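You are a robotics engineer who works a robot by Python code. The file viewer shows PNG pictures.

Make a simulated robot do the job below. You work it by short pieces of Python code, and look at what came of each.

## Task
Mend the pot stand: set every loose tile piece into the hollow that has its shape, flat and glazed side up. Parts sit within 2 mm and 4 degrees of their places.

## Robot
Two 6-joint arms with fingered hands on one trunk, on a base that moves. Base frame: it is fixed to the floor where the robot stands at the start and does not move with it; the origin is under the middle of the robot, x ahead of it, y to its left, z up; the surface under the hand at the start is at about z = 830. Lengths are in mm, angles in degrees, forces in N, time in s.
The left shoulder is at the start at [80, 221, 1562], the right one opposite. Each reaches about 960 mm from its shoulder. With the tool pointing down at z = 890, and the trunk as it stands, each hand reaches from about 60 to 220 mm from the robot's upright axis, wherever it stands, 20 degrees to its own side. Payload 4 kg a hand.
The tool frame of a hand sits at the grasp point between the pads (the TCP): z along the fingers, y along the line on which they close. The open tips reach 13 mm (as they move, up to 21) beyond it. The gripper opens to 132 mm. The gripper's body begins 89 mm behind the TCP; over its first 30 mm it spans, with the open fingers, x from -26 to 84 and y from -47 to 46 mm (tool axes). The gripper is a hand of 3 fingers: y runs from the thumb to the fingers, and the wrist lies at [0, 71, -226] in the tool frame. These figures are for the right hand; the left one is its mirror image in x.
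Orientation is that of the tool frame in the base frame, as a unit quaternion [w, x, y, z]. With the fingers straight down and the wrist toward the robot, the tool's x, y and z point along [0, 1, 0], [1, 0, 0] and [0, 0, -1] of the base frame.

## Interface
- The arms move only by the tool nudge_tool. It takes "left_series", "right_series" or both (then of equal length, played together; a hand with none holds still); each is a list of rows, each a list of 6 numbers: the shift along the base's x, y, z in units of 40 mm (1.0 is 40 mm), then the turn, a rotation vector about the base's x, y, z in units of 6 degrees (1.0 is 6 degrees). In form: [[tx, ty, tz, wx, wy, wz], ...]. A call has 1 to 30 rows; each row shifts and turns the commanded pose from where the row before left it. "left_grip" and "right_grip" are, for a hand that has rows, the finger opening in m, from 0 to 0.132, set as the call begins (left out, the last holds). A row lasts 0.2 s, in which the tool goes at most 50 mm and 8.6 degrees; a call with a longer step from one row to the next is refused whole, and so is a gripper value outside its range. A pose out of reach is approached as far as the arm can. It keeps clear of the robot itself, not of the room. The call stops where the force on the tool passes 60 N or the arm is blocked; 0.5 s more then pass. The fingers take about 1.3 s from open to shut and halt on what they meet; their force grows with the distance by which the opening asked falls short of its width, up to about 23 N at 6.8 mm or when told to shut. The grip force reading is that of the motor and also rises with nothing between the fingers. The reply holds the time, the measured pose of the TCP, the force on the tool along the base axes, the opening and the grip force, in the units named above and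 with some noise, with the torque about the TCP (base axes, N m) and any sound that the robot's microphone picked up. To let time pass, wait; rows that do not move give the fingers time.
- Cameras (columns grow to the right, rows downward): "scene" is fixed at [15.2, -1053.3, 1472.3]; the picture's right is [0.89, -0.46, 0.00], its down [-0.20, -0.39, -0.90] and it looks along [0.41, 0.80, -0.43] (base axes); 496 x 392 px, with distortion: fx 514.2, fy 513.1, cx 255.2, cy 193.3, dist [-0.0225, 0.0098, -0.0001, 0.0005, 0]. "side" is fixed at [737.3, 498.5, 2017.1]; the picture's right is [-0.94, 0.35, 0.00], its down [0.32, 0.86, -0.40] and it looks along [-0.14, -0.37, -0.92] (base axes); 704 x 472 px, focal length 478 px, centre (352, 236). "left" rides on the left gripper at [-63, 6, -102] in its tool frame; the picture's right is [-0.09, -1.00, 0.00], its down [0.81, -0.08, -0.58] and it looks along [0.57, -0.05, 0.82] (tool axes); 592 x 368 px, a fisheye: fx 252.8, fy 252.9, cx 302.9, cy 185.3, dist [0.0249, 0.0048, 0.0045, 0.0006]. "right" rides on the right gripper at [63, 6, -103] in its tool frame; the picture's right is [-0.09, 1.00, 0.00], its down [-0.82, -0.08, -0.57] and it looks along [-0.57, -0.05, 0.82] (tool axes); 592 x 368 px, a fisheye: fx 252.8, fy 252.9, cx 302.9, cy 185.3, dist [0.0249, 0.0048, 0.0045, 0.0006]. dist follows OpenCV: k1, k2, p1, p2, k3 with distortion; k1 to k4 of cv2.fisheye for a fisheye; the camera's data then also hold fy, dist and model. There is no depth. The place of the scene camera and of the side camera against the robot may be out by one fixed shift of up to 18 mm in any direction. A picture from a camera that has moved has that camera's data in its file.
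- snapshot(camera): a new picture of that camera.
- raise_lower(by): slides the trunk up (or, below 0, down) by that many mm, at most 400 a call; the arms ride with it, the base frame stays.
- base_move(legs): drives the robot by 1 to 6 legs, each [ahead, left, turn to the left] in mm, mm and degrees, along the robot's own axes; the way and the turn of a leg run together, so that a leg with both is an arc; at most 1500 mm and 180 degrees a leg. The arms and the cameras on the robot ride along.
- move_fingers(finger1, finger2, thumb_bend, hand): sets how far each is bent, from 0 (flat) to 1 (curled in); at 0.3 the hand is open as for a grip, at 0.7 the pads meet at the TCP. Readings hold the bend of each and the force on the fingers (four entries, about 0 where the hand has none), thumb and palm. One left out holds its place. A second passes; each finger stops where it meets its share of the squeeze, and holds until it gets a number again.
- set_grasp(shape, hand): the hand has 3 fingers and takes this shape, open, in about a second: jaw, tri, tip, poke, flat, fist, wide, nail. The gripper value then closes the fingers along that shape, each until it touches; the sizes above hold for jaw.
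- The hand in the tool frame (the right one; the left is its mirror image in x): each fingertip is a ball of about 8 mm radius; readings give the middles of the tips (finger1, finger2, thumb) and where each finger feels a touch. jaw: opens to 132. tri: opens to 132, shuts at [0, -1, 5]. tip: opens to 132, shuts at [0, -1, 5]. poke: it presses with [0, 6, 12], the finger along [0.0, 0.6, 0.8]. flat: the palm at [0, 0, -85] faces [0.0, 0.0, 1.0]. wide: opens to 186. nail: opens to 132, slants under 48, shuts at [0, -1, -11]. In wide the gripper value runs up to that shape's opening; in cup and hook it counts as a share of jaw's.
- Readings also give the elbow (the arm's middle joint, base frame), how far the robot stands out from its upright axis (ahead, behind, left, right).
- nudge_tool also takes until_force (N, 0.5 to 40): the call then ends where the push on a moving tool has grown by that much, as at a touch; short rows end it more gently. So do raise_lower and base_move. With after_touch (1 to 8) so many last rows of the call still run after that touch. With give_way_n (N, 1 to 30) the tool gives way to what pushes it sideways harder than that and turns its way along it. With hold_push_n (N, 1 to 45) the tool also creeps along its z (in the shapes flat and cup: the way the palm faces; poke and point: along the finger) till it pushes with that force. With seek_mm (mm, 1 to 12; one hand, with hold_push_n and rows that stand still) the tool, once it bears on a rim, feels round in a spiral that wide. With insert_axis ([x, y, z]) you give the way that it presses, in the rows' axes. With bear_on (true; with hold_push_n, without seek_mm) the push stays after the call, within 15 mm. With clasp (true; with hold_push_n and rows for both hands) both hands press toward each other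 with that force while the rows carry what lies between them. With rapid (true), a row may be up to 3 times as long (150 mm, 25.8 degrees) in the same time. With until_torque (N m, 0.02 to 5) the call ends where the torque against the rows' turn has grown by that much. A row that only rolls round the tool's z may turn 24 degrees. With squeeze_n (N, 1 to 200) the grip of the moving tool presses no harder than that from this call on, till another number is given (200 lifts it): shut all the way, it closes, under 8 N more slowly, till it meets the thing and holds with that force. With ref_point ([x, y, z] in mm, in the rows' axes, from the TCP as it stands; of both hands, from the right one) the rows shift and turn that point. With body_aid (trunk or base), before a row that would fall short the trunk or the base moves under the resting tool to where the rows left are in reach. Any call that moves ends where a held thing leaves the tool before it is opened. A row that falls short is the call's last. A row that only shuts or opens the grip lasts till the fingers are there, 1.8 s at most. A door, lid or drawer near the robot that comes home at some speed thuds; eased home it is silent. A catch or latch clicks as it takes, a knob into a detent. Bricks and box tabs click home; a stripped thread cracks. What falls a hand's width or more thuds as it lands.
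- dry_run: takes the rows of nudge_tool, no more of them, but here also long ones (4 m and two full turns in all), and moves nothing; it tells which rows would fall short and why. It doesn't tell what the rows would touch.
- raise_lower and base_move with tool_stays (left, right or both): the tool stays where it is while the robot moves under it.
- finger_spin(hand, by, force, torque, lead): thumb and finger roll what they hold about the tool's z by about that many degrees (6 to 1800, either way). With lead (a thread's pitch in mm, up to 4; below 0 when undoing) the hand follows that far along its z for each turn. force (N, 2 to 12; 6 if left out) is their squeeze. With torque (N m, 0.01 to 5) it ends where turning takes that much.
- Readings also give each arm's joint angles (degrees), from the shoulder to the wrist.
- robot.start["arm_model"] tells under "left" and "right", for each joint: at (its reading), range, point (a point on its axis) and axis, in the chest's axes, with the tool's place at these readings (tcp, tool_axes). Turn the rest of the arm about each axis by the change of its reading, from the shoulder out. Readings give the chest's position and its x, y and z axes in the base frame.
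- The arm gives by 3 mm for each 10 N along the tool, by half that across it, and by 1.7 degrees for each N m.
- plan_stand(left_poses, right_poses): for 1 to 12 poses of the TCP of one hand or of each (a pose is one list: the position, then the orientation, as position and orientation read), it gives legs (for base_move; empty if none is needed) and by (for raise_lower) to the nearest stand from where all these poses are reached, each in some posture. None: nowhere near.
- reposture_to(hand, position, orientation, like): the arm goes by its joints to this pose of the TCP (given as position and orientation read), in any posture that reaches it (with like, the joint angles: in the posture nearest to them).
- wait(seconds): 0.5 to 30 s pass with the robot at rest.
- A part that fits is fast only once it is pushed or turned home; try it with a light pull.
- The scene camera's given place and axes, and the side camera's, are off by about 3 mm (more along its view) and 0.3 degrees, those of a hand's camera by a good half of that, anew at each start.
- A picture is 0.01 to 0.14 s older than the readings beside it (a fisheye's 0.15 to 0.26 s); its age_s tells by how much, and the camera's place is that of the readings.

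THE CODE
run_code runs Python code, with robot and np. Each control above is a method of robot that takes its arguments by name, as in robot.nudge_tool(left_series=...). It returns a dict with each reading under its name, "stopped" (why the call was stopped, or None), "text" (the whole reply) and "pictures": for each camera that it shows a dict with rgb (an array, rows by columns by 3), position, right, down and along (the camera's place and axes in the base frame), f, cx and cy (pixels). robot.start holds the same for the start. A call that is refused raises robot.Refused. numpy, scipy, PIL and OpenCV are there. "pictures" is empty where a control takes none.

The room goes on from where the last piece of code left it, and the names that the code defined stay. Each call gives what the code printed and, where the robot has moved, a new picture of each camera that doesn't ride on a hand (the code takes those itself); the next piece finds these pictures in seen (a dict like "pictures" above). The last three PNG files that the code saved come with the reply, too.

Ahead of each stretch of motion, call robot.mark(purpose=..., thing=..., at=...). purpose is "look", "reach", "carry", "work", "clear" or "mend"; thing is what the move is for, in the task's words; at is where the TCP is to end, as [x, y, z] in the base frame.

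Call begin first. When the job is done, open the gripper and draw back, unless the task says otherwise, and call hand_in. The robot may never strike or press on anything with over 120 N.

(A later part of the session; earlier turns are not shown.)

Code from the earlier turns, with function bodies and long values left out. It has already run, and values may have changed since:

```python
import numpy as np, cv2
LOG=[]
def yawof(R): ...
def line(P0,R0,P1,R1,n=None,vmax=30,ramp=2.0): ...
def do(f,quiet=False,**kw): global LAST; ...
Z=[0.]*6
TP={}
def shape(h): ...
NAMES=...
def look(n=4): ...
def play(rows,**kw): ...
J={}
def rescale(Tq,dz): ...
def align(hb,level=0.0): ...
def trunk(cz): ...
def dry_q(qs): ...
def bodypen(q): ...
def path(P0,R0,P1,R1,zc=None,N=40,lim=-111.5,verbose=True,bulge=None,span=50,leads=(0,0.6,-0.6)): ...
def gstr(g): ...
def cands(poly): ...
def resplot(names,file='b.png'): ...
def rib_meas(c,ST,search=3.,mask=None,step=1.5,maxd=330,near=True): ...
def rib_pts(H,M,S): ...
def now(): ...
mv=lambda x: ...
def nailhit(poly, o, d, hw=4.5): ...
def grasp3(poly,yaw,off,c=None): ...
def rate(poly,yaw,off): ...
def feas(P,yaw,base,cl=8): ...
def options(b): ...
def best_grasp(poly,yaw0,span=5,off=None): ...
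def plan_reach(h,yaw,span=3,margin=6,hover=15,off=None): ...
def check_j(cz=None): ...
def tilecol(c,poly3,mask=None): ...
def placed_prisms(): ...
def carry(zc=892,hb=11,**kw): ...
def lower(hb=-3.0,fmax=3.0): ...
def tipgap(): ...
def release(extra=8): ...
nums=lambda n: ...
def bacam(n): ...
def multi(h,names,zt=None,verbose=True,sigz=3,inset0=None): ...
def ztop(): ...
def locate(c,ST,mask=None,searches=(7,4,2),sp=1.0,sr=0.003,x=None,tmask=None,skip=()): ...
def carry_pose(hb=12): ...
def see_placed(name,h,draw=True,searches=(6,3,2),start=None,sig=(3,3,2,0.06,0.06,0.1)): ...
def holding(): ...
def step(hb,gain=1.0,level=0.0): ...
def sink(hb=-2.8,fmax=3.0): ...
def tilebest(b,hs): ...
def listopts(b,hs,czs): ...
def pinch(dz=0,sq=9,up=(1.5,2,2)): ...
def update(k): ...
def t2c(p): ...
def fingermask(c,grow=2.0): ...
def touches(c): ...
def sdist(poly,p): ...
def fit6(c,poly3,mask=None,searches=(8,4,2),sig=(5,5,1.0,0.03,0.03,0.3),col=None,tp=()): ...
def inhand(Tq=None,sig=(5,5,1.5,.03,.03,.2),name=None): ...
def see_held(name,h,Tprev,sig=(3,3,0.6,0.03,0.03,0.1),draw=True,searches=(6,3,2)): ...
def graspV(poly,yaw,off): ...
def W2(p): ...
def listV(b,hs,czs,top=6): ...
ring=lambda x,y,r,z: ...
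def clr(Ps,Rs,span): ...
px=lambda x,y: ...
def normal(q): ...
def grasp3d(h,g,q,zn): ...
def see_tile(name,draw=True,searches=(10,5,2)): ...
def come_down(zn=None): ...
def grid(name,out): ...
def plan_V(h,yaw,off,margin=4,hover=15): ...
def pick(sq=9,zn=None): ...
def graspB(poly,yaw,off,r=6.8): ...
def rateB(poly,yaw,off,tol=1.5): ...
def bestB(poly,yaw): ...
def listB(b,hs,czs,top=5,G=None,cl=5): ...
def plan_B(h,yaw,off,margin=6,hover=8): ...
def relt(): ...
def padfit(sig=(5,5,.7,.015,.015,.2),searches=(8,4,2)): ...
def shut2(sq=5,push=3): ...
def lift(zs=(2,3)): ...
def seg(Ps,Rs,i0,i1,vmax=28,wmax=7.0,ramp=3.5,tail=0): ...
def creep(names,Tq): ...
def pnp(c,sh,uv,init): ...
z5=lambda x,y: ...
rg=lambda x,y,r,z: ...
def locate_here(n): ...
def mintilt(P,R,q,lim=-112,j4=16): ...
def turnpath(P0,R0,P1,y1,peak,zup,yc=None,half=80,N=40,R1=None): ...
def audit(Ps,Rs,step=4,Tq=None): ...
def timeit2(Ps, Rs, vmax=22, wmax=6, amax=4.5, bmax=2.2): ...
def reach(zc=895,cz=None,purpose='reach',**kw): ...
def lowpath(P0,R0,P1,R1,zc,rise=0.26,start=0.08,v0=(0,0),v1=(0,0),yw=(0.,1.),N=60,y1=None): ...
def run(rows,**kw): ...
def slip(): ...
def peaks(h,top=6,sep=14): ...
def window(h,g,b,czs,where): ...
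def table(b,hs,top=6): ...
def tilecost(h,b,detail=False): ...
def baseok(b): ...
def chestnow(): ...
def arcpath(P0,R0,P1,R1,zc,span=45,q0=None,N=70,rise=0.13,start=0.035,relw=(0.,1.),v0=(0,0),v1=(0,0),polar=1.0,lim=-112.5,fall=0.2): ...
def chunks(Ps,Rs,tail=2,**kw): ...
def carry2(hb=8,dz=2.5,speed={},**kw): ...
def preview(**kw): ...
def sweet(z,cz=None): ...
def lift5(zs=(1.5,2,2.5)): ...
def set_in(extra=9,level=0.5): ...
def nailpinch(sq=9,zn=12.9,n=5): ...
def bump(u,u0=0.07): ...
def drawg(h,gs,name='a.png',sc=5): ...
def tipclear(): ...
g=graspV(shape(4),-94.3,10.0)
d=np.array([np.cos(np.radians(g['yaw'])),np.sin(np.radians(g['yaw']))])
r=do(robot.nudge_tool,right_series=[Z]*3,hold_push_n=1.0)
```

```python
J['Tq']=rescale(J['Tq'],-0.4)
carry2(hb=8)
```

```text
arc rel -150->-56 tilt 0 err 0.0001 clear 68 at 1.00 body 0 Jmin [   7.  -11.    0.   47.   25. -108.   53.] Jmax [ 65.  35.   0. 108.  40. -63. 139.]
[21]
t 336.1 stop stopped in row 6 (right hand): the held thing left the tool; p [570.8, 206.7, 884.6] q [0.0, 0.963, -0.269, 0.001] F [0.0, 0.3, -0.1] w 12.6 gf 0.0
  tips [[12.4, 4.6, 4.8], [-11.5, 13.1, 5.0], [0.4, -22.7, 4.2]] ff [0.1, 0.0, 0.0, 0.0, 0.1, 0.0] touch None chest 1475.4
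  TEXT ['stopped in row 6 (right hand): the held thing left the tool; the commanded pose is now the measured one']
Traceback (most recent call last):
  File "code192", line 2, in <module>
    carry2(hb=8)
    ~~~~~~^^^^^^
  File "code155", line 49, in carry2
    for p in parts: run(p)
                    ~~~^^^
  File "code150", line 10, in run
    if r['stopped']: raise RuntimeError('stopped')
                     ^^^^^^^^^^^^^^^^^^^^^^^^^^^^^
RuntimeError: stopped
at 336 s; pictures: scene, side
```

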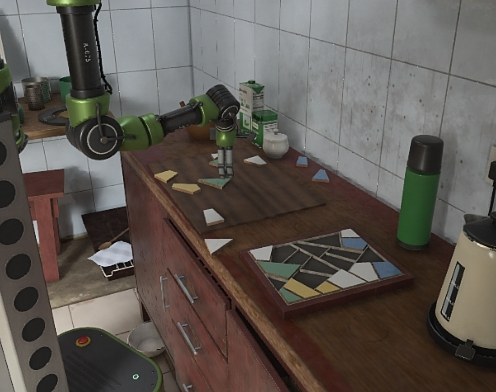

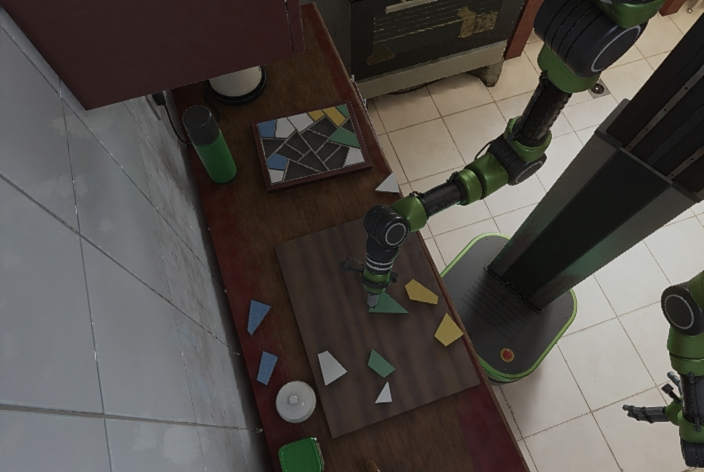

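```python
J.pop('q0',None); TP['gT']=J['q'][:,:2].copy()
n=look(); q,m=see_tile(n,searches=(25,12,5,2))
print(q.round(1))
ev=[e for e in LOG if isinstance(e,tuple) and len(e)==2]
np.set_printoptions(linewidth=200,suppress=True)
for i,(kw,r) in enumerate(ev):
    if i==0 or 'right_series' not in kw: continue
    p=ev[i-1][1]; t=p.get('right_touch')
    if t is None or any(x is None for x in t) or p['right_finger_force']<3: continue
    rows=np.array(kw['right_series'],float)
    if np.abs(rows[:,:3].sum(0)).max()*40<12 or 'right_grip' in kw: continue
    print('t %.1f->%.1f'%(p['t'],r['t']),'z0 %.0f'%p['right_position'][2],'w %.0f'%p['right_gripper_width'],'ff',np.array(p['right_finger forces'])[[0,1,4]],'n',len(rows),'STOP '+r['stopped'][:60] if r['stopped'] else '', [k for k in kw if k!='right_series'])
    print('    dz',(rows[:7,2]*40).round(1),'dxy',(np.hypot(rows[:7,0],rows[:7,1])*40).round(1),'rot',(np.linalg.norm(rows[:7,3:],axis=1)*6).round(1))
```

```text
tile gT d [17.2 -8.  -1.2] rot [-0.  -0.  13.3] [59 65 22] mad 0.10
[[600.  246.6 843.8]
 [505.1 285.8 843.8]
 [548.8 201.3 843.8]]
t 15.9->17.0 z0 854 w 31 ff [2.7 2.8 5.3] n 5  []
    dz [4. 8. 6. 0. 0.] dxy [0. 0. 0. 0. 0.] rot [0. 0. 0. 0. 0.]
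t 17.0->22.2 z0 870 w 31 ff [3.2 3.2 6. ] n 22  []
    dz [12.8 15.6  5.1  0.6  0.   0.   0. ] dxy [ 0.4 29.  42.5 41.8 39.6 38.1 39.1] rot [0.1 4.3 7.1 7.9 8.  8.  8. ]
t 22.2->23.5 z0 883 w 31 ff [2.7 2.7 4.9] n 6  []
    dz [-2.  -5.3 -5.3 -2.   0.   0. ] dxy [0.3 0.7 0.7 0.3 0.  0. ] rot [0.1 0.3 0.3 0.1 0.  0. ]
t 37.8->42.4 z0 844 w 18 ff [2.8 4.6 6.8] n 22  []
    dz [12.7 28.3  7.8  1.4  0.   0.   0. ] dxy [ 0.   6.8 17.8 17.8 17.8 17.8 17.8] rot [0.  3.  7.9 7.9 7.9 7.9 7.9]
t 60.7->65.0 z0 853 w 41 ff [2.8 4.7 6.9] n 19  []
    dz [20.7 13.8  3.6  1.8  0.7  0.1  0. ] dxy [ 0.  10.2 10.4 10.4 10.4 10.4 10.4] rot [0.  8.3 8.4 8.4 8.4 8.4 8.4]
t 65.0->68.3 z0 895 w 40 ff [2.6 4.4 5.6] n 19 STOP stopped in row 15 (right hand): the held thing left the tool []
    dz [0. 0. 0. 0. 0. 0. 0.] dxy [10.3 10.4 10.4 10.5 10.5 10.5 10.5] rot [8.4 8.4 8.4 8.4 8.4 8.4 8.4]
t 77.9->80.0 z0 875 w 33 ff [2.4 2.2 4.9] n 10  []
    dz [ 2.   1.1  0.1 -0.3 -0.7 -1.5 -1.6] dxy [0.2 4.8 4.9 4.9 4.9 4.9 1. ] rot [0.3 6.2 6.2 6.2 6.2 6.2 1.3]
t 92.6->96.1 z0 862 w 22 ff [1.5 1.4 2.7] n 17  []
    dz [ 9.7 11.9  6.   1.5  0.   0.   0. ] dxy [ 6.8 30.2 40.4 40.9 40.9 40.9 40.9] rot [0.1 0.4 0.6 0.6 0.6 0.6 0.6]
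t 117.1->123.6 z0 862 w 32 ff [3.8 2.3 5.9] n 28  []
    dz [13.1 13.6  4.1  2.1  2.8  1.1  0.9] dxy [ 0.  11.2 18.5 20.4 22.6 24.  24.1] rot [0.  5.4 8.1 8.1 8.1 8.1 8.1]
t 147.7->152.8 z0 861 w 26 ff [1.9 1.8 3.5] n 21  []
    dz [12.8 16.7  3.8  0.4  0.   0.   0. ] dxy [ 0.  25.2 42.4 42.6 42.6 42.6 42.6] rot [0.  0.1 0.1 0.1 0.1 0.1 0.1]
t 164.7->168.6 z0 859 w 32 ff [2.2 1.8 3.9] n 15  []
    dz [13.  19.1  2.5  0.   0.   0.   0. ] dxy [ 0.  23.8 43.  43.2 43.2 43.2 43.2] rot [0.  3.3 6.1 6.3 6.4 6.4 6.2]
t 183.1->184.4 z0 855 w 48 ff [2.6 2.5 5.1] n 17 STOP stopped in row 5 (right hand): the held thing left the tool; []
    dz [20.3 16.9  4.1  1.7  0.5  0.   0. ] dxy [ 0.  16.9 16.6 14.6 13.  11.8 10.9] rot [0.  7.5 8.3 8.3 8.3 8.3 8.3]
t 192.6->194.0 z0 847 w 64 ff [2.5 2.  4.3] n 17 STOP stopped in row 5 (right hand): the held thing left the tool; []
    dz [20.5 18.4  4.4  1.7  0.5  0.   0.3] dxy [ 0.  12.6 13.1 11.9 11.1 10.5 10.1] rot [0.  7.4 8.3 8.3 8.3 8.3 8.3]
t 203.8->205.1 z0 851 w 63 ff [3.6 3.  6.5] n 6  []
    dz [3. 4. 4. 2. 0. 0.] dxy [0. 0. 0. 0. 0. 0.] rot [0. 0. 0. 0. 0. 0.]
t 205.1->207.8 z0 864 w 63 ff [3.7 3.  6.6] n 13  []
    dz [2.8 5.  4.6 2.8 2.2 1.8 1.4] dxy [0.8 4.2 6.9 7.4 7.  6.7 6.4] rot [0.5 2.5 4.2 4.8 4.8 4.8 4.8]
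t 207.8->211.5 z0 889 w 63 ff [3.7 3.  6.5] n 24 STOP stopped in row 17 (right hand): the held thing left the tool []
    dz [0.4 1.1 1.8 2.  2.  2.  1.9] dxy [1.4 3.4 5.5 6.1 6.1 6.  6.1] rot [1.1 2.9 4.7 5.3 5.3 5.3 5.3]
t 229.1->230.5 z0 850 w 48 ff [2.1 2.7 4.3] n 22 STOP stopped in row 5 (right hand): the held thing left the tool; []
    dz [2.  6.1 9.  7.  2.8 0.  0. ] dxy [ 0.   0.3  4.4  8.7 12.7 17.  20.8] rot [0.  0.  0.  0.  0.  0.1 0.1]
t 245.2->249.5 z0 853 w 33 ff [2.9 3.2 6. ] n 21  []
    dz [1.9 5.8 9.6 8.9 3.1 0.  0. ] dxy [ 0.   0.   1.   5.8 10.6 14.6 18.5] rot [0.  0.  0.1 0.7 1.3 1.8 2.2]
t 270.9->275.0 z0 864 w 33 ff [2.4 2.8 4.9] n 18  []
    dz [3.6 9.  6.  0.2 0.  0.  0. ] dxy [ 0.1  5.6 15.7 22.4 28.7 34.9 40.4] rot [0.  0.6 1.3 1.3 0.8 0.3 1.9]
t 275.0->279.7 z0 883 w 33 ff [2.2 2.5 4.5] n 19  []
    dz [ 0.   0.  -0.  -0.  -0.1 -0.2 -0.2] dxy [ 3.1  9.2 15.5 21.9 28.7 36.6 41.6] rot [0.6 1.9 3.2 4.4 5.7 6.9 7.1]
t 294.3->301.0 z0 865 w 36 ff [3.7 3.4 6. ] n 28  []
    dz [4.2 7.3 4.8 1.2 0.  0.  0. ] dxy [ 0.2  7.6 12.1 14.9 19.1 20.2 20.8] rot [0.1 2.1 3.8 5.5 7.3 7.5 7.5]
t 301.0->306.6 z0 884 w 36 ff [3.1 3.1 5.9] n 28  []
    dz [ 0.   0.   0.   0.  -0.  -0.  -0.1] dxy [ 2.6  7.8 13.1 16.9 17.1 17.1 17.1] rot [1.1 3.4 5.6 7.3 7.4 7.4 7.4]
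t 334.5->336.1 z0 864 w 32 ff [5.  3.9 7.2] n 21 STOP stopped in row 6 (right hand): the held thing left the tool; []
    dz [ 3.6 10.2  4.7  0.   0.   0.   0. ] dxy [ 0.   3.5 14.9 21.4 27.6 33.7 39.4] rot [0.  0.3 1.3 1.8 2.3 2.7 3.1]
at 336 s; pictures: a.png
```

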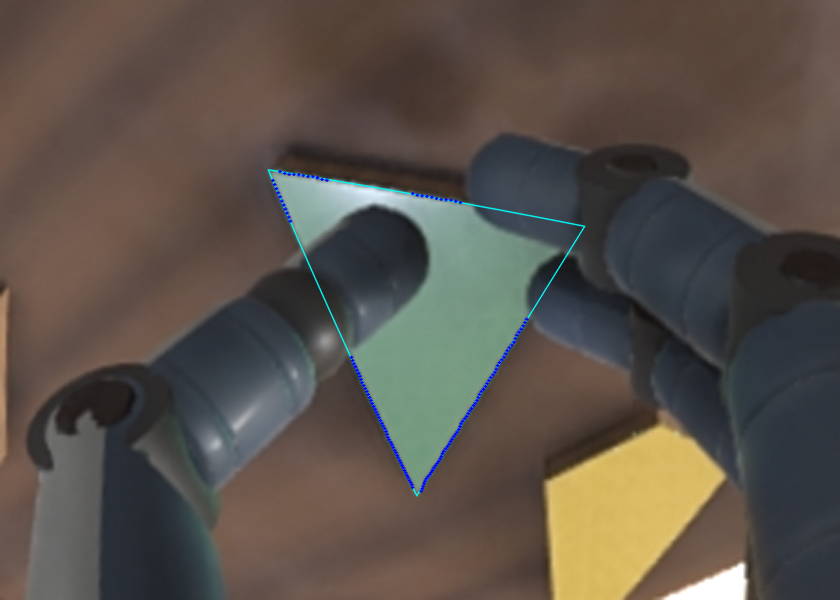

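```python
for i,(kw,r) in enumerate(ev):
    if i==0 or 'right_series' not in kw: continue
    p=ev[i-1][1]; t=p.get('right_touch')
    if t is None or any(x is None for x in t) or p['right_finger_force']<3: continue
    rows=np.array(kw['right_series'],float)
    if np.abs(rows[:,:3].sum(0)).max()*40<12 or 'right_grip' in kw: continue
    print('t %5.1f'%p['t'],'SLIP' if r['stopped'] else 'ok  ','tips',np.array(p['right_fingertips'])[:,1:].tolist(),'bend',p['right_bend'],'gf',p['right_finger_force'],'J',np.round(p['right_joint angles']),'-> tips',np.array(r['right_fingertips'])[:,1].tolist(),'J',np.round(r['right_joint angles']),'chest',p['chest position'][2],r['chest position'][2])
```

```text
t  15.9 ok   tips [[24.5, 5.0], [23.0, 4.9], [-24.2, 4.1]] bend [0.61, 0.61, 0.6] gf 5.5 J [ -3.   1.   0.  92.  37. -78. 110.] -> tips [22.7, 23.0, -24.2] J [ -2.   1.   0.  95.  37. -81. 111.] chest 1472.9 1472.9
t  17.0 ok   tips [[22.7, 5.8], [23.0, 4.9], [-24.2, 4.1]] bend [0.61, 0.61, 0.6] gf 5.2 J [ -2.   1.   0.  95.  37. -81. 111.] -> tips [22.7, 23.0, -24.2] J [  73.   34.    0.   51.  -36. -102.  -66.] chest 1472.9 1472.1
t  22.2 ok   tips [[22.7, 5.8], [23.0, 4.9], [-24.2, 4.1]] bend [0.61, 0.61, 0.61] gf 5.8 J [  73.   34.    0.   51.  -36. -102.  -66.] -> tips [22.7, 23.0, -24.2] J [ 73.  35.   0.  46. -36. -99. -65.] chest 1472.1 1472.1
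t  37.8 ok   tips [[16.2, 5.7], [17.3, 5.4], [-18.0, 3.7]] bend [0.65, 0.64, 0.64] gf 5.9 J [  49.  -12.    0.  104.  -11.  -53. -163.] -> tips [16.2, 17.3, -18.0] J [  79.   22.    0.   68.  -38. -104.  -73.] chest 1472.2 1472.2
t  60.7 ok   tips [[27.1, 4.9], [31.4, 4.8], [-28.8, 4.1]] bend [0.59, 0.56, 0.58] gf 7.2 J [   6.  -26.    0.  103.  -19.  -39. -151.] -> tips [26.5, 31.3, -28.8] J [  39.  -15.    0.  102.  -30. -104.  -43.] chest 1551.4 1551.4
t  65.0 SLIP tips [[26.5, 4.6], [31.3, 4.6], [-28.8, 4.1]] bend [0.59, 0.56, 0.58] gf 6.9 J [  39.  -15.    0.  102.  -30. -104.  -43.] -> tips [18.2, 20.2, -17.8] J [  75.    1.    0.   86.   20. -112.   30.] chest 1551.4 1551.4
t  77.9 ok   tips [[21.6, 4.2], [31.0, 4.9], [-20.2, 3.1]] bend [0.62, 0.56, 0.62] gf 8.0 J [ 78.  -8.   0.  92.  37. -65. 111.] -> tips [21.6, 30.1, -20.2] J [ 80. -12.   0.  94.  34. -43. 135.] chest 1551.1 1551.2
t  92.6 ok   tips [[16.7, 4.1], [16.8, 4.2], [-16.7, 2.1]] bend [0.65, 0.65, 0.63] gf 6.6 J [ 21. -15.   0.  96.  20. -44. 149.] -> tips [15.8, 15.8, -16.7] J [ 91.  20.   0.  58.  41. -78.  86.] chest 1550.8 1551.1
t 117.1 ok   tips [[25.7, 4.7], [22.3, 5.5], [-22.6, 3.8]] bend [0.6, 0.61, 0.61] gf 9.2 J [   3.   31.    0.   37.  -13. -106.  -20.] -> tips [25.7, 22.3, -22.6] J [ 86.  12.   0.  72.  38. -94.  74.] chest 1551.3 1549.8
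t 147.7 ok   tips [[18.7, 5.2], [14.6, 5.1], [-21.6, 2.3]] bend [0.63, 0.66, 0.61] gf 8.4 J [-16.   8.   0.  85.  24. -59. 142.] -> tips [18.7, 14.6, -21.6] J [ 63.  37.   0.  45.  38. -96.  70.] chest 1476.0 1475.0
t 164.7 ok   tips [[23.8, 5.6], [21.2, 5.0], [-23.9, 2.3]] bend [0.61, 0.62, 0.6] gf 8.0 J [ 38.  35.   0.  45.  33. -67. 119.] -> tips [23.8, 21.2, -24.4] J [ 72.  36.   0.  46.  27. -50. 136.] chest 1475.6 1473.8
t 183.1 SLIP tips [[29.6, 5.3], [33.1, 5.1], [-33.6, 4.4]] bend [0.57, 0.55, 0.55] gf 8.0 J [ 50.  47.   0.  33.  38. -62. 110.] -> tips [20.2, 22.8, -22.5] J [ 51.  39.   0.  55.  38. -79. 106.] chest 1402.4 1402.4
t 192.6 SLIP tips [[41.1, 5.3], [40.1, 4.5], [-40.8, 4.1]] bend [0.5, 0.51, 0.5] gf 5.1 J [ 49.  39.   0.  47.  32. -60. 123.] -> tips [31.2, 28.8, -29.5] J [ 51.  35.   0.  61.  36. -77. 113.] chest 1402.4 1402.4
t 203.8 ok   tips [[40.3, 5.6], [38.6, 5.4], [-40.3, 3.4]] bend [0.5, 0.51, 0.51] gf 6.9 J [ 49.  37.   0.  51.  32. -62. 124.] -> tips [40.3, 38.6, -40.3] J [ 49.  37.   0.  54.  31. -64. 126.] chest 1400.8 1400.8
t 205.1 ok   tips [[40.3, 5.6], [38.6, 5.4], [-40.3, 3.4]] bend [0.5, 0.51, 0.51] gf 6.9 J [ 49.  37.   0.  54.  31. -64. 126.] -> tips [40.3, 38.6, -40.3] J [ 54.  29.   0.  70.  41. -89.  90.] chest 1400.8 1400.8
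t 207.8 SLIP tips [[40.3, 5.6], [38.6, 5.4], [-40.3, 3.4]] bend [0.5, 0.51, 0.51] gf 6.9 J [ 54.  29.   0.  70.  41. -89.  90.] -> tips [28.6, 27.6, -25.9] J [  58.   21.    0.   87.   17. -112.   22.] chest 1400.8 1400.8
t 229.1 SLIP tips [[31.8, 5.0], [32.0, 4.8], [-33.3, 3.7]] bend [0.56, 0.56, 0.55] gf 5.4 J [ 40.  47.   0.  33. -34. -99. -62.] -> tips [23.0, 24.2, -24.4] J [  40.   45.    0.   39.  -35. -103.  -64.] chest 1400.5 1399.9
t 245.2 ok   tips [[23.6, 5.5], [26.2, 4.3], [-23.4, 2.5]] bend [0.61, 0.59, 0.6] gf 8.6 J [ 49.  29.   0.  53.  26. -49. 138.] -> tips [23.6, 26.2, -23.4] J [ 74.  26.   0.  62.  20. -53. 147.] chest 1475.8 1475.6
t 270.9 ok   tips [[22.4, 6.0], [23.9, 5.0], [-22.0, 2.7]] bend [0.62, 0.6, 0.6] gf 8.8 J [-22.   9.   0.  84.  40. -95.  88.] -> tips [22.4, 23.9, -22.0] J [  16.   44.    0.   31.   -1. -114.   -1.] chest 1476.3 1475.4
t 275.0 ok   tips [[22.4, 6.0], [23.9, 5.0], [-22.0, 2.7]] bend [0.62, 0.6, 0.6] gf 8.5 J [  16.   44.    0.   31.   -1. -114.   -1.] -> tips [22.4, 23.9, -22.0] J [ 53.  36.   0.  45. -39. -89. -78.] chest 1475.4 1476.6
t 294.3 ok   tips [[26.0, 4.3], [25.8, 5.6], [-25.5, 2.8]] bend [0.59, 0.59, 0.59] gf 8.7 J [ -11.   33.    0.   48.  -29.  -50. -133.] -> tips [26.0, 25.8, -25.5] J [  34.   44.    0.   31.   -8. -113.  -12.] chest 1475.9 1476.3
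t 301.0 ok   tips [[26.0, 4.3], [25.8, 5.6], [-25.5, 2.8]] bend [0.59, 0.59, 0.59] gf 9.1 J [  34.   44.    0.   31.   -8. -113.  -12.] -> tips [26.0, 25.8, -25.5] J [ 82.  28.   0.  58.  39. -76. 101.] chest 1476.3 1476.0
t 334.5 SLIP tips [[12.2, 6.4], [21.7, 4.3], [-33.4, 3.5]] bend [0.67, 0.62, 0.55] gf 6.8 J [  8. -12.   0. 106.  25. -63. 138.] -> tips [4.6, 13.1, -22.7] J [ 16.  -8.   0. 106.  30. -72. 128.] chest 1475.4 1475.4
at 336 s; pictures: none, as the robot has not moved
```

```python
update('gT')
def setV(h,yaw,off,ybase):
    g=graspV(shape(h),yaw,off); g['cost']=0; d=np.array([np.cos(np.radians(yaw)),np.sin(np.radians(yaw))])
    yb=-g['w']/2; g['mid']=g['mid']+(yb-ybase)*d; return g
g=setV(4,-94.6,12.5,-27.0); J['g']=g
P1,R=grasp3d(4,g,J['q'],13.8); T=(J['q']-P1)@R; print(gstr(g),T[:,:2].round(1).tolist(),P1.round(1),yawof(R))
robot.mark(purpose='mend',thing=NAMES[J['k']],at=P1.round().tolist())
P0,Rr0=now(); rows=line(P0,Rr0,P1+[0,0,8],R,vmax=14,ramp=1.5); print(len(rows))
do(robot.nudge_tool,right_series=np.r_[rows,[Z,Z]].tolist(),right_grip=0.052)
q,m=see_tile(look()); print(J['Tq'].round(1))
```

```text
gT [551.3 244.6] 17.6
yaw -94.6 off 12.5 w 53.7 ang 7 worst 7 ds -4.9 com -6.8 nang [64. 41.  0.] edges [2, 1, 0] cost 0 [[31.8, -27.5], [-70.9, -27.9], [1.5, 33.8]] [560.2 233.2 857.6] -112.19915893858634
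4
t 337.8 stop None p [560.3, 232.6, 864.7] q [-0.002, 0.981, -0.195, 0.002] F [-1.0, -1.7, 0.3] w 51.3 gf 0.1
  tips [[11.4, 34.0, 4.6], [-11.7, 34.5, 5.8], [0.4, -34.9, 5.1]] ff [0.0, 0.0, 0.0, 0.0, 0.0, 0.0] touch None chest 1475.4
tile gT d [-1.7  0.6 -0.3] rot [-0.  -0.   0.4] [82 86 42] mad 0.12
[[ 30.8 -28.4  22. ]
 [-71.9 -27.9  22.1]
 [  1.1  33.1  21.7]]
at 338 s; pictures: scene, side, a.png
```

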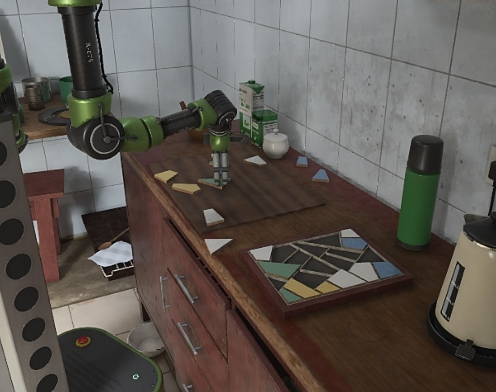

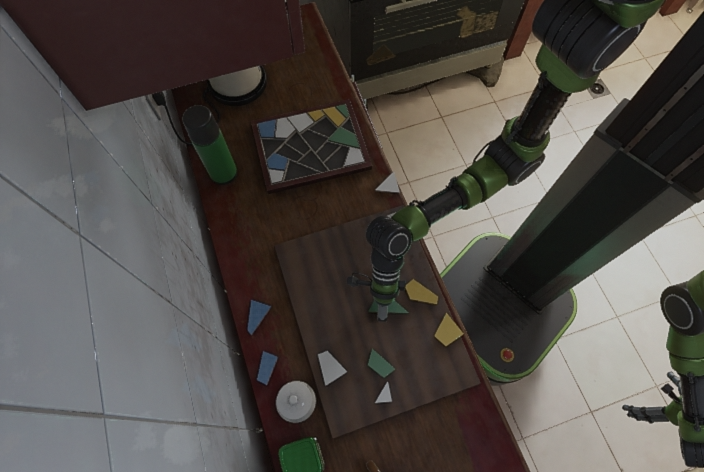

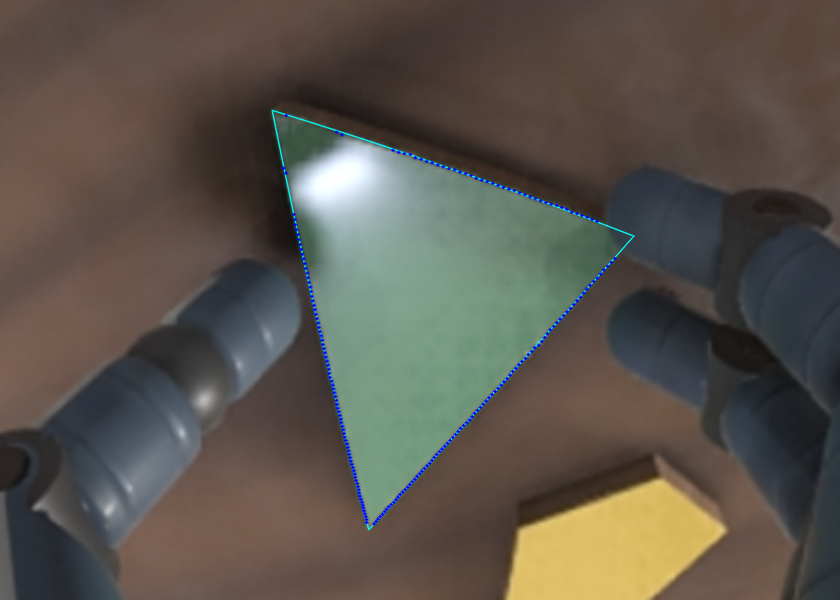

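```python
x=come_down(13.8); print(J['Tq'].round(1))
e=J['Tq'][:,2].mean()-13.8
if abs(e)>0.5:
    do(robot.nudge_tool,quiet=True,right_series=[[0,0,-e/40,0,0,0],Z]); inhand(sig=(2,2,2,.006,.006,.05))
T=J['Tq']; y1=T[2,1]+(7-T[2,0])*(T[0,1]-T[2,1])/(T[0,0]-T[2,0]); b1=0.7-(y1+1-8)/165; print('y1',y1,'b1',b1)
```

```text
down d [ 0.5  0.7 -0.4] [-0.   0.   0.2] z 13.35 [82 75 41] mad 0.13 ff [0.0, 0.1, 0.0, 0.0, 0.1, 0.1] z read 857.2
[[ 32.4 -26.6  13.3]
 [-70.3 -27.4  13.4]
 [  1.9  34.5  13.3]]
y1 24.363485241696516 b1 0.5947667561109302
at 339 s; pictures: scene, side
```

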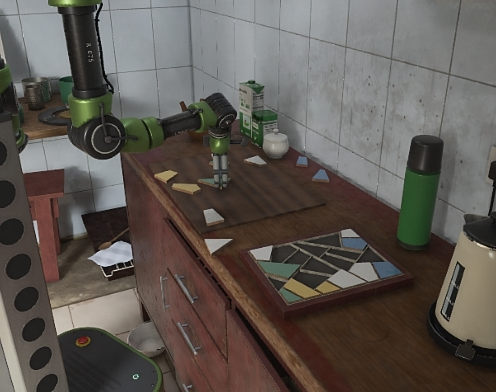

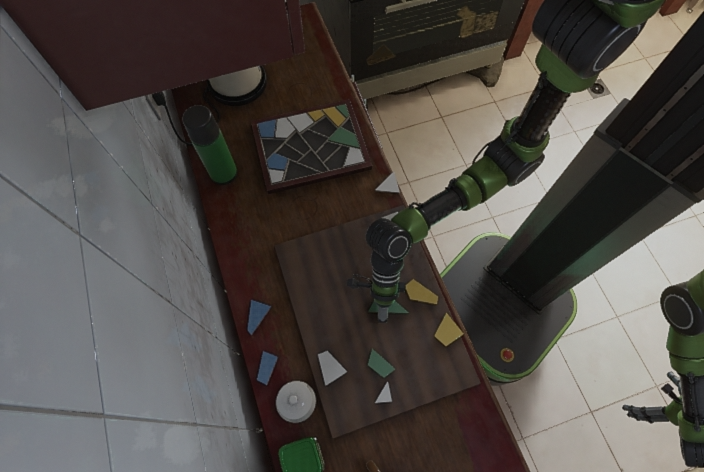

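```python
r=do(robot.move_fingers,finger1=0.60,finger2=0.68,thumb_bend=0.68,hand='right'); relt(); print(r['right_bend'],r['right_shape'])
J['Tq']=J['Tq']+[0,0,0.5]; inhand(sig=(4,4,1.5,.01,.01,.2)); print(J['Tq'].round(1))
```

```text
t 340.0 stop None p [559.9, 233.7, 857.8] q [0.002, 0.982, -0.191, 0.002] F [0.5, -1.0, 3.9] w 43.1 gf 5.2
  tips [[11.9, 26.0, 6.2], [-11.8, 31.7, 7.8], [0.1, -30.5, 6.9]] ff [3.2, 2.5, 0.1, 0.1, 4.7, 0.1] touch [[6.9, 25.0, 13.6], [-8.1, 27.6, 11.8], [0.3, -25.1, 11.3]] chest 1475.5
   rel [[-5.0, -1.0, 7.4], [3.7, -4.1, 4.0], [0.2, 5.4, 4.4]] ff [3.2 2.5 4.7]
[0.59, 0.55, 0.61] fingers
held d [-0.2  1.3 -0.1] [-0.2  0.1  0. ] top z under tips [13.6 13.7 13.8] [69 70 28] mad 0.13 touch off [ 0.1 -0.8  0.2]
[[ 32.2 -25.3  13.7]
 [-70.5 -26.1  14. ]
 [  1.7  35.8  13.6]]
at 340 s; pictures: scene, side, c.png
```

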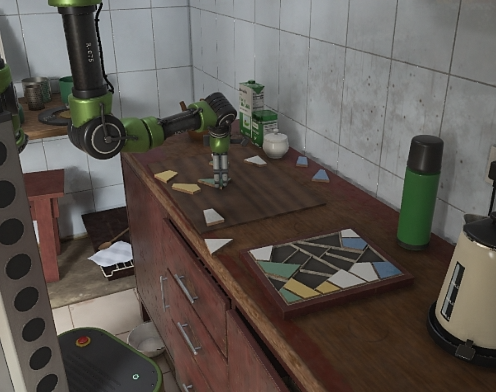

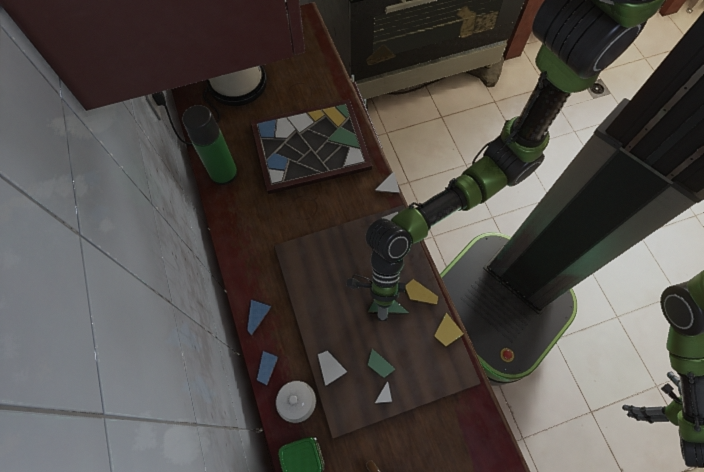

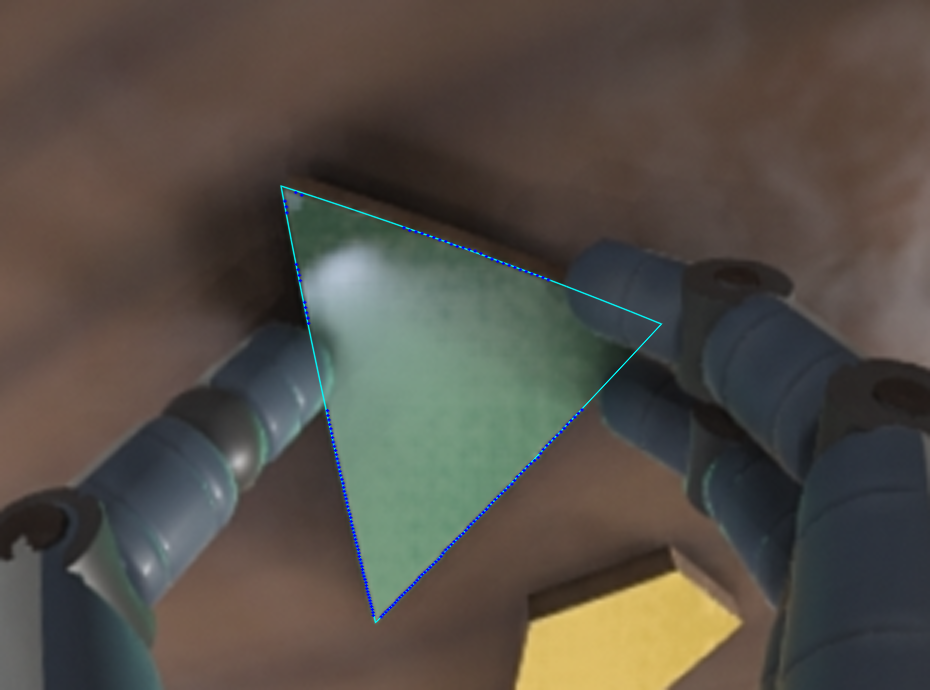

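```python
r=do(robot.nudge_tool,right_series=[Z]*5,hold_push_n=1.0); relt(); print('   meanF',r.get('right_mean force'),r['right_bend'],r['right_shape'])
inhand(sig=(4,4,2.5,.01,.01,.2)); print(J['Tq'].round(1))
```

```text
t 341.3 stop None p [559.8, 233.3, 859.5] q [0.002, 0.982, -0.191, -0.001] F [-0.6, 0.1, 1.3] w 42.2 gf 4.1
  tips [[12.2, 24.8, 5.9], [-11.8, 31.7, 7.8], [-0.4, -29.5, 6.9]] ff [2.6, 2.1, 0.0, 0.0, 3.6, 0.1] touch [[7.0, 24.2, 13.7], [-8.1, 28.0, 11.5], [0.3, -24.5, 11.7]] chest 1475.4
   rel [[-5.2, -0.6, 7.8], [3.7, -3.7, 3.7], [0.7, 5.0, 4.8]] ff [2.6 2.1 3.6]
   meanF [1.02, -0.15, 2.64] [0.59, 0.55, 0.61] fingers
held d [ 0.  -0.3  0.5] [-0.   0.2  0.6] top z under tips [14.  14.2 14.3] [63 70 27] mad 0.12 touch off [ 0.1 -0.4 -0.6]
[[ 32.5 -25.2  14.1]
 [-70.2 -27.   14.8]
 [  1.3  35.6  14.1]]
at 341 s; pictures: scene, side, c.png
```

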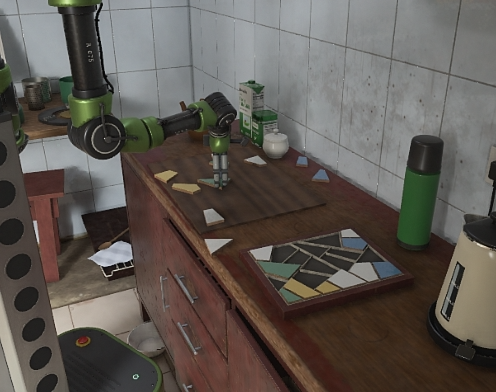

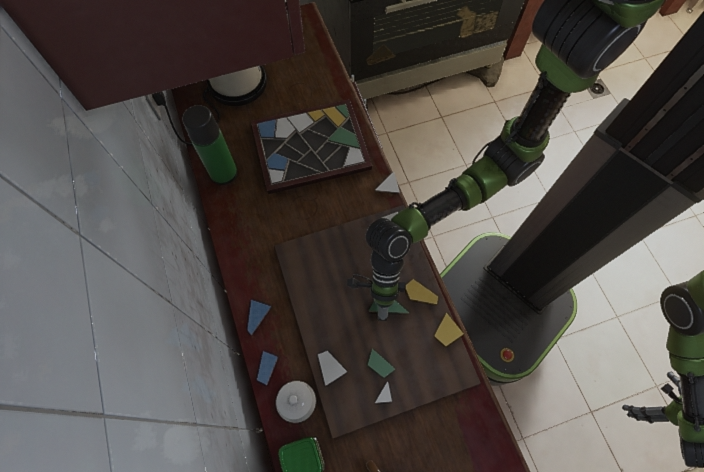

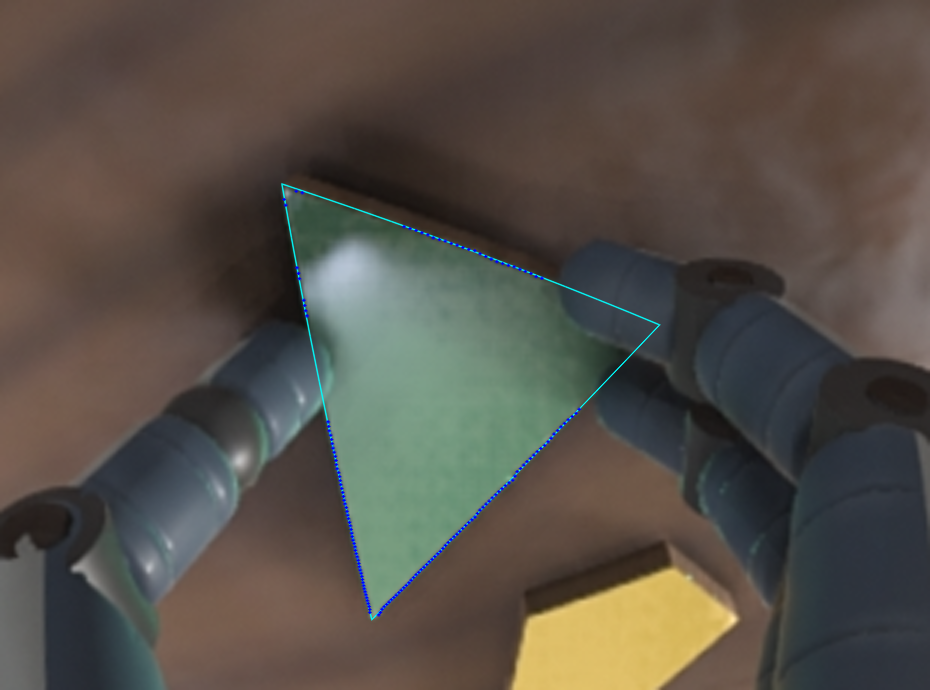

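```python
r=do(robot.nudge_tool,right_series=[Z]*6,right_grip=0.0315,squeeze_n=8,hold_push_n=1.0); relt(); print('   meanF',r.get('right_mean force'),r['right_bend'],r['right_shape'])
inhand(sig=(4,4,2.5,.01,.01,.2)); print(J['Tq'].round(1))
```

```text
t 343.5 stop None p [559.8, 233.3, 859.2] q [0.003, 0.982, -0.191, 0.0] F [0.5, -0.1, 0.9] w 34.2 gf 0.0
  tips [[12.2, 24.8, 5.9], [-12.0, 34.1, 8.4], [0.4, -32.8, 5.6]] ff [1.0, 0.3, 0.0, 0.1, 0.0, 0.0] touch [[6.5, 23.2, 12.7], None, None] chest 1475.4
   rel [[-5.7, -1.6, 6.8], None, None] ff [1.  0.3 0. ]
   meanF [0.27, 0.04, 0.63] [0.59, 0.54, 0.59] tip
held d [-0.6  0.   0.4] [ 0.1 -0.   0. ] top z under tips [14.5 14.6 14.7] [77 74 31] mad 0.13 touch off [-0.3]
[[ 31.9 -25.2  14.5]
 [-70.8 -27.   15.2]
 [  0.8  35.6  14.5]]
at 344 s; pictures: scene, side, c.png
```

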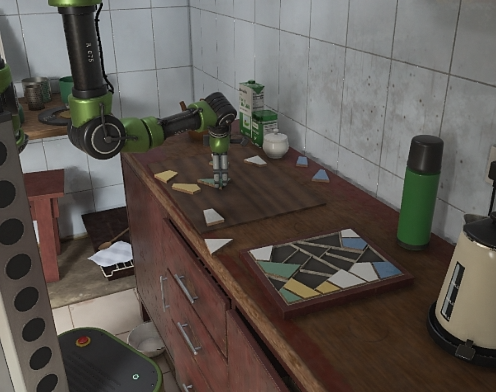

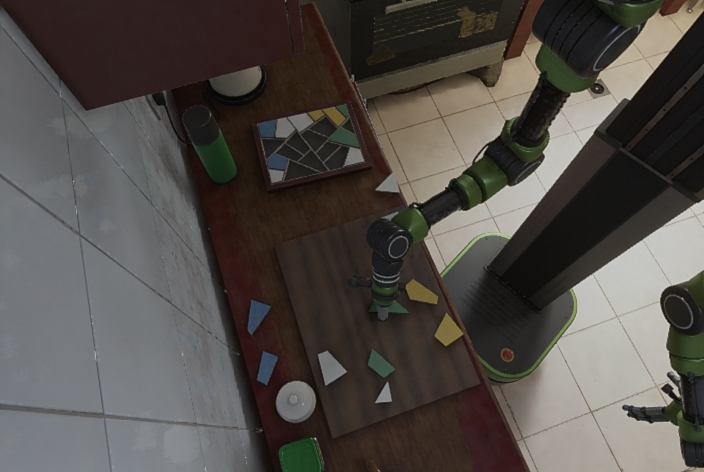

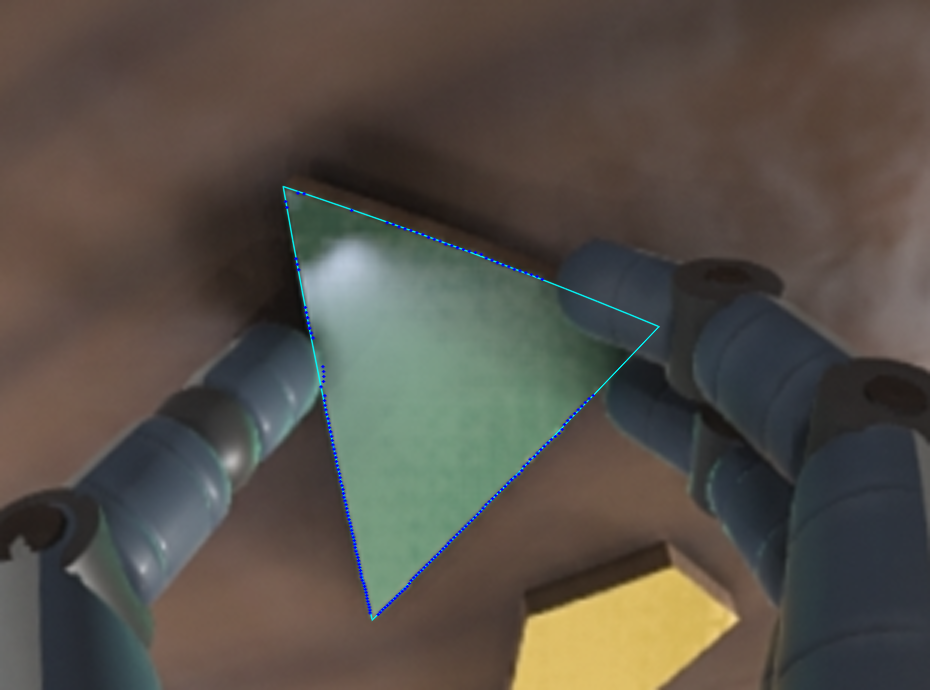

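```python
r=do(robot.nudge_tool,right_series=[Z]*3,right_grip=0.052); relt(); print(r['right_bend'],r['right_shape'])
inhand(sig=(4,4,2.5,.01,.01,.2)); print(J['Tq'].round(1))
```

```text
t 344.5 stop None p [560.3, 233.9, 858.1] q [0.002, 0.981, -0.192, -0.001] F [-0.6, -0.2, 0.7] w 53.5 gf 0.1
  tips [[12.0, 33.9, 5.8], [-11.8, 33.9, 5.2], [0.1, -35.8, 4.3]] ff [0.0, 0.1, 0.0, 0.0, 0.1, 0.0] touch None chest 1475.4
   rel [None, None, None] ff [0.  0.1 0.1]
[0.54, 0.54, 0.54] tip
held d [-0.1 -0.  -0.7] [ 0.1 -0.   0.1] top z under tips [13.8 13.9 14. ] [79 75 40] mad 0.12 touch off []
[[ 31.8 -25.1  13.8]
 [-70.9 -27.1  14.4]
 [  0.6  35.7  13.9]]
at 345 s; pictures: scene, side, c.png
```

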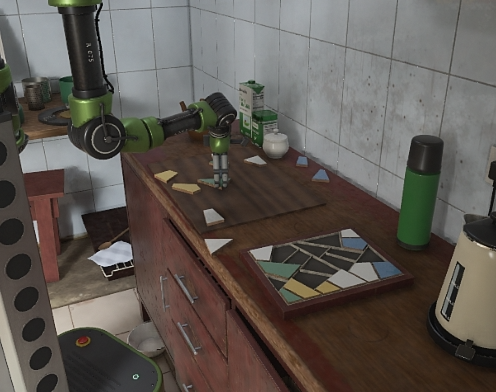

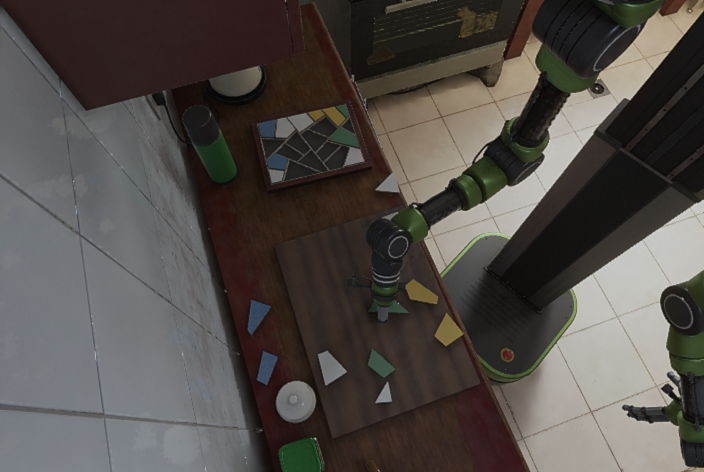

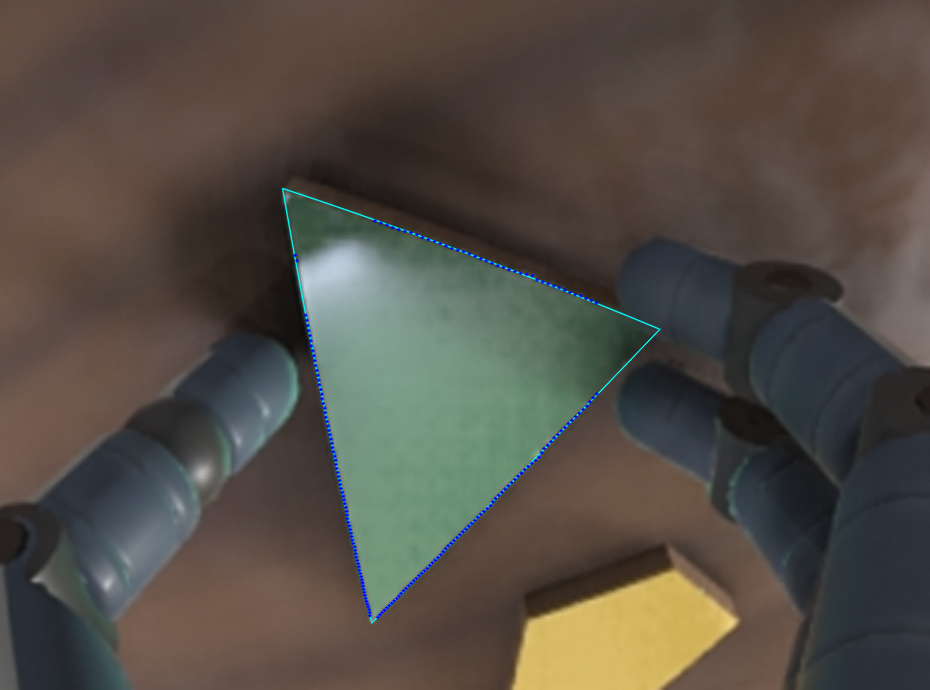

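```python
P,R=now(); d=R@np.array([-2.3,2.2,0]); 
do(robot.nudge_tool,quiet=True,right_series=[[d[0]/40,d[1]/40,0,0,0,-0.7/6],Z])
J['Tq']=J['Tq']+[2.3,-2.2,0]; inhand(sig=(3,3,1.5,.006,.006,.05)); print(J['Tq'].round(1))
r=do(robot.nudge_tool,right_series=[Z]*6,right_grip=0.031,squeeze_n=8,hold_push_n=1.0); relt(); print('   meanF',r.get('right_mean force'),r['right_bend'],r['right_shape'])
inhand(sig=(4,4,1.5,.01,.01,.2)); print(J['Tq'].round(1))
```

```text
held d [0.7 0.4 0.5] [ 0.   0.  -0.5] top z under tips [14.3 14.4 14.5] [74 77 40] mad 0.13 touch off []
[[ 34.6 -27.3  14.2]
 [-68.1 -28.4  14.9]
 [  3.9  33.7  14.3]]
t 347.5 stop None p [556.4, 232.1, 859.1] q [0.002, 0.981, -0.196, -0.001] F [1.0, -0.4, 1.4] w 37.2 gf 8.0
  tips [[11.4, 26.7, 4.5], [-12.4, 26.6, 4.8], [-0.1, -25.2, 3.5]] ff [3.2, 3.3, 0.1, 0.0, 5.4, 0.1] touch [[7.0, 25.7, 13.3], [-6.7, 24.5, 14.5], [-3.5, -26.7, 13.0]] chest 1475.4
   rel [[-4.4, -1.0, 8.8], [5.7, -2.1, 9.7], [-3.4, -1.5, 9.5]] ff [3.2 3.3 5.4]
   meanF [0.22, -0.44, 1.74] [0.59, 0.59, 0.59] tip
held d [-0.5 -0.2 -0.1] [-0.2  0.3 -0.2] top z under tips [14.  14.2 14.4] [49 67 42] mad 0.20 touch off [-0.1 -1.1 -0.6]
[[ 34.  -27.7  14. ]
 [-68.7 -28.4  15.2]
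 [  3.5  33.5  14. ]]
at 348 s; pictures: scene, side, c.png
```

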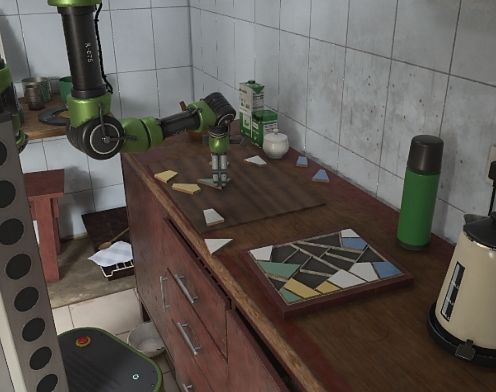

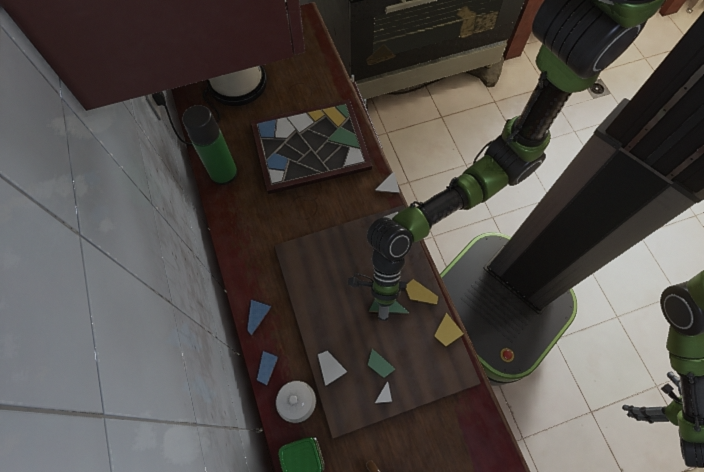

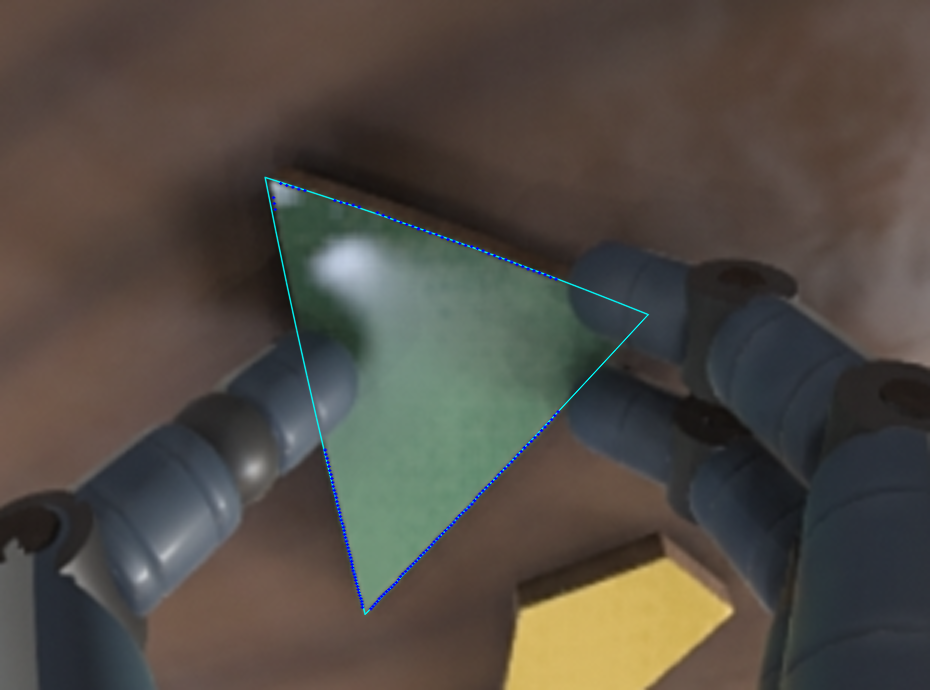

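```python
robot.mark(purpose='carry',thing=NAMES[J['k']],at=[651,-203,866])
ok=lift5(); print(J['Tq'].round(1))
```

```text
t 348.6 stop None p [555.7, 231.9, 864.5] q [0.002, 0.981, -0.196, -0.001] F [0.2, 0.2, -0.6] w 37.2 gf 7.9
  tips [[11.4, 26.7, 4.5], [-12.4, 26.6, 4.8], [-0.1, -25.2, 3.5]] ff [3.2, 3.1, 0.0, 0.0, 4.9, 0.0] touch [[7.2, 26.2, 14.0], [-7.0, 25.0, 14.3], [-3.4, -26.4, 13.4]] chest 1475.4
   rel [[-4.2, -0.5, 9.5], [5.4, -1.6, 9.5], [-3.3, -1.2, 9.9]] ff [3.2 3.1 4.9]
held d [ 0.1  0.1 -0.2] [-0.   0.7  0.2] top z under tips [13.5 14.1 14.1] [49 67 43] mad 0.17 touch off [ 0.3 -0.6 -0.8]
holding True
[[ 34.2 -27.4  13.3]
 [-68.5 -28.5  15.8]
 [  3.5  33.6  13.6]]
at 349 s; pictures: scene, side, c.png
```

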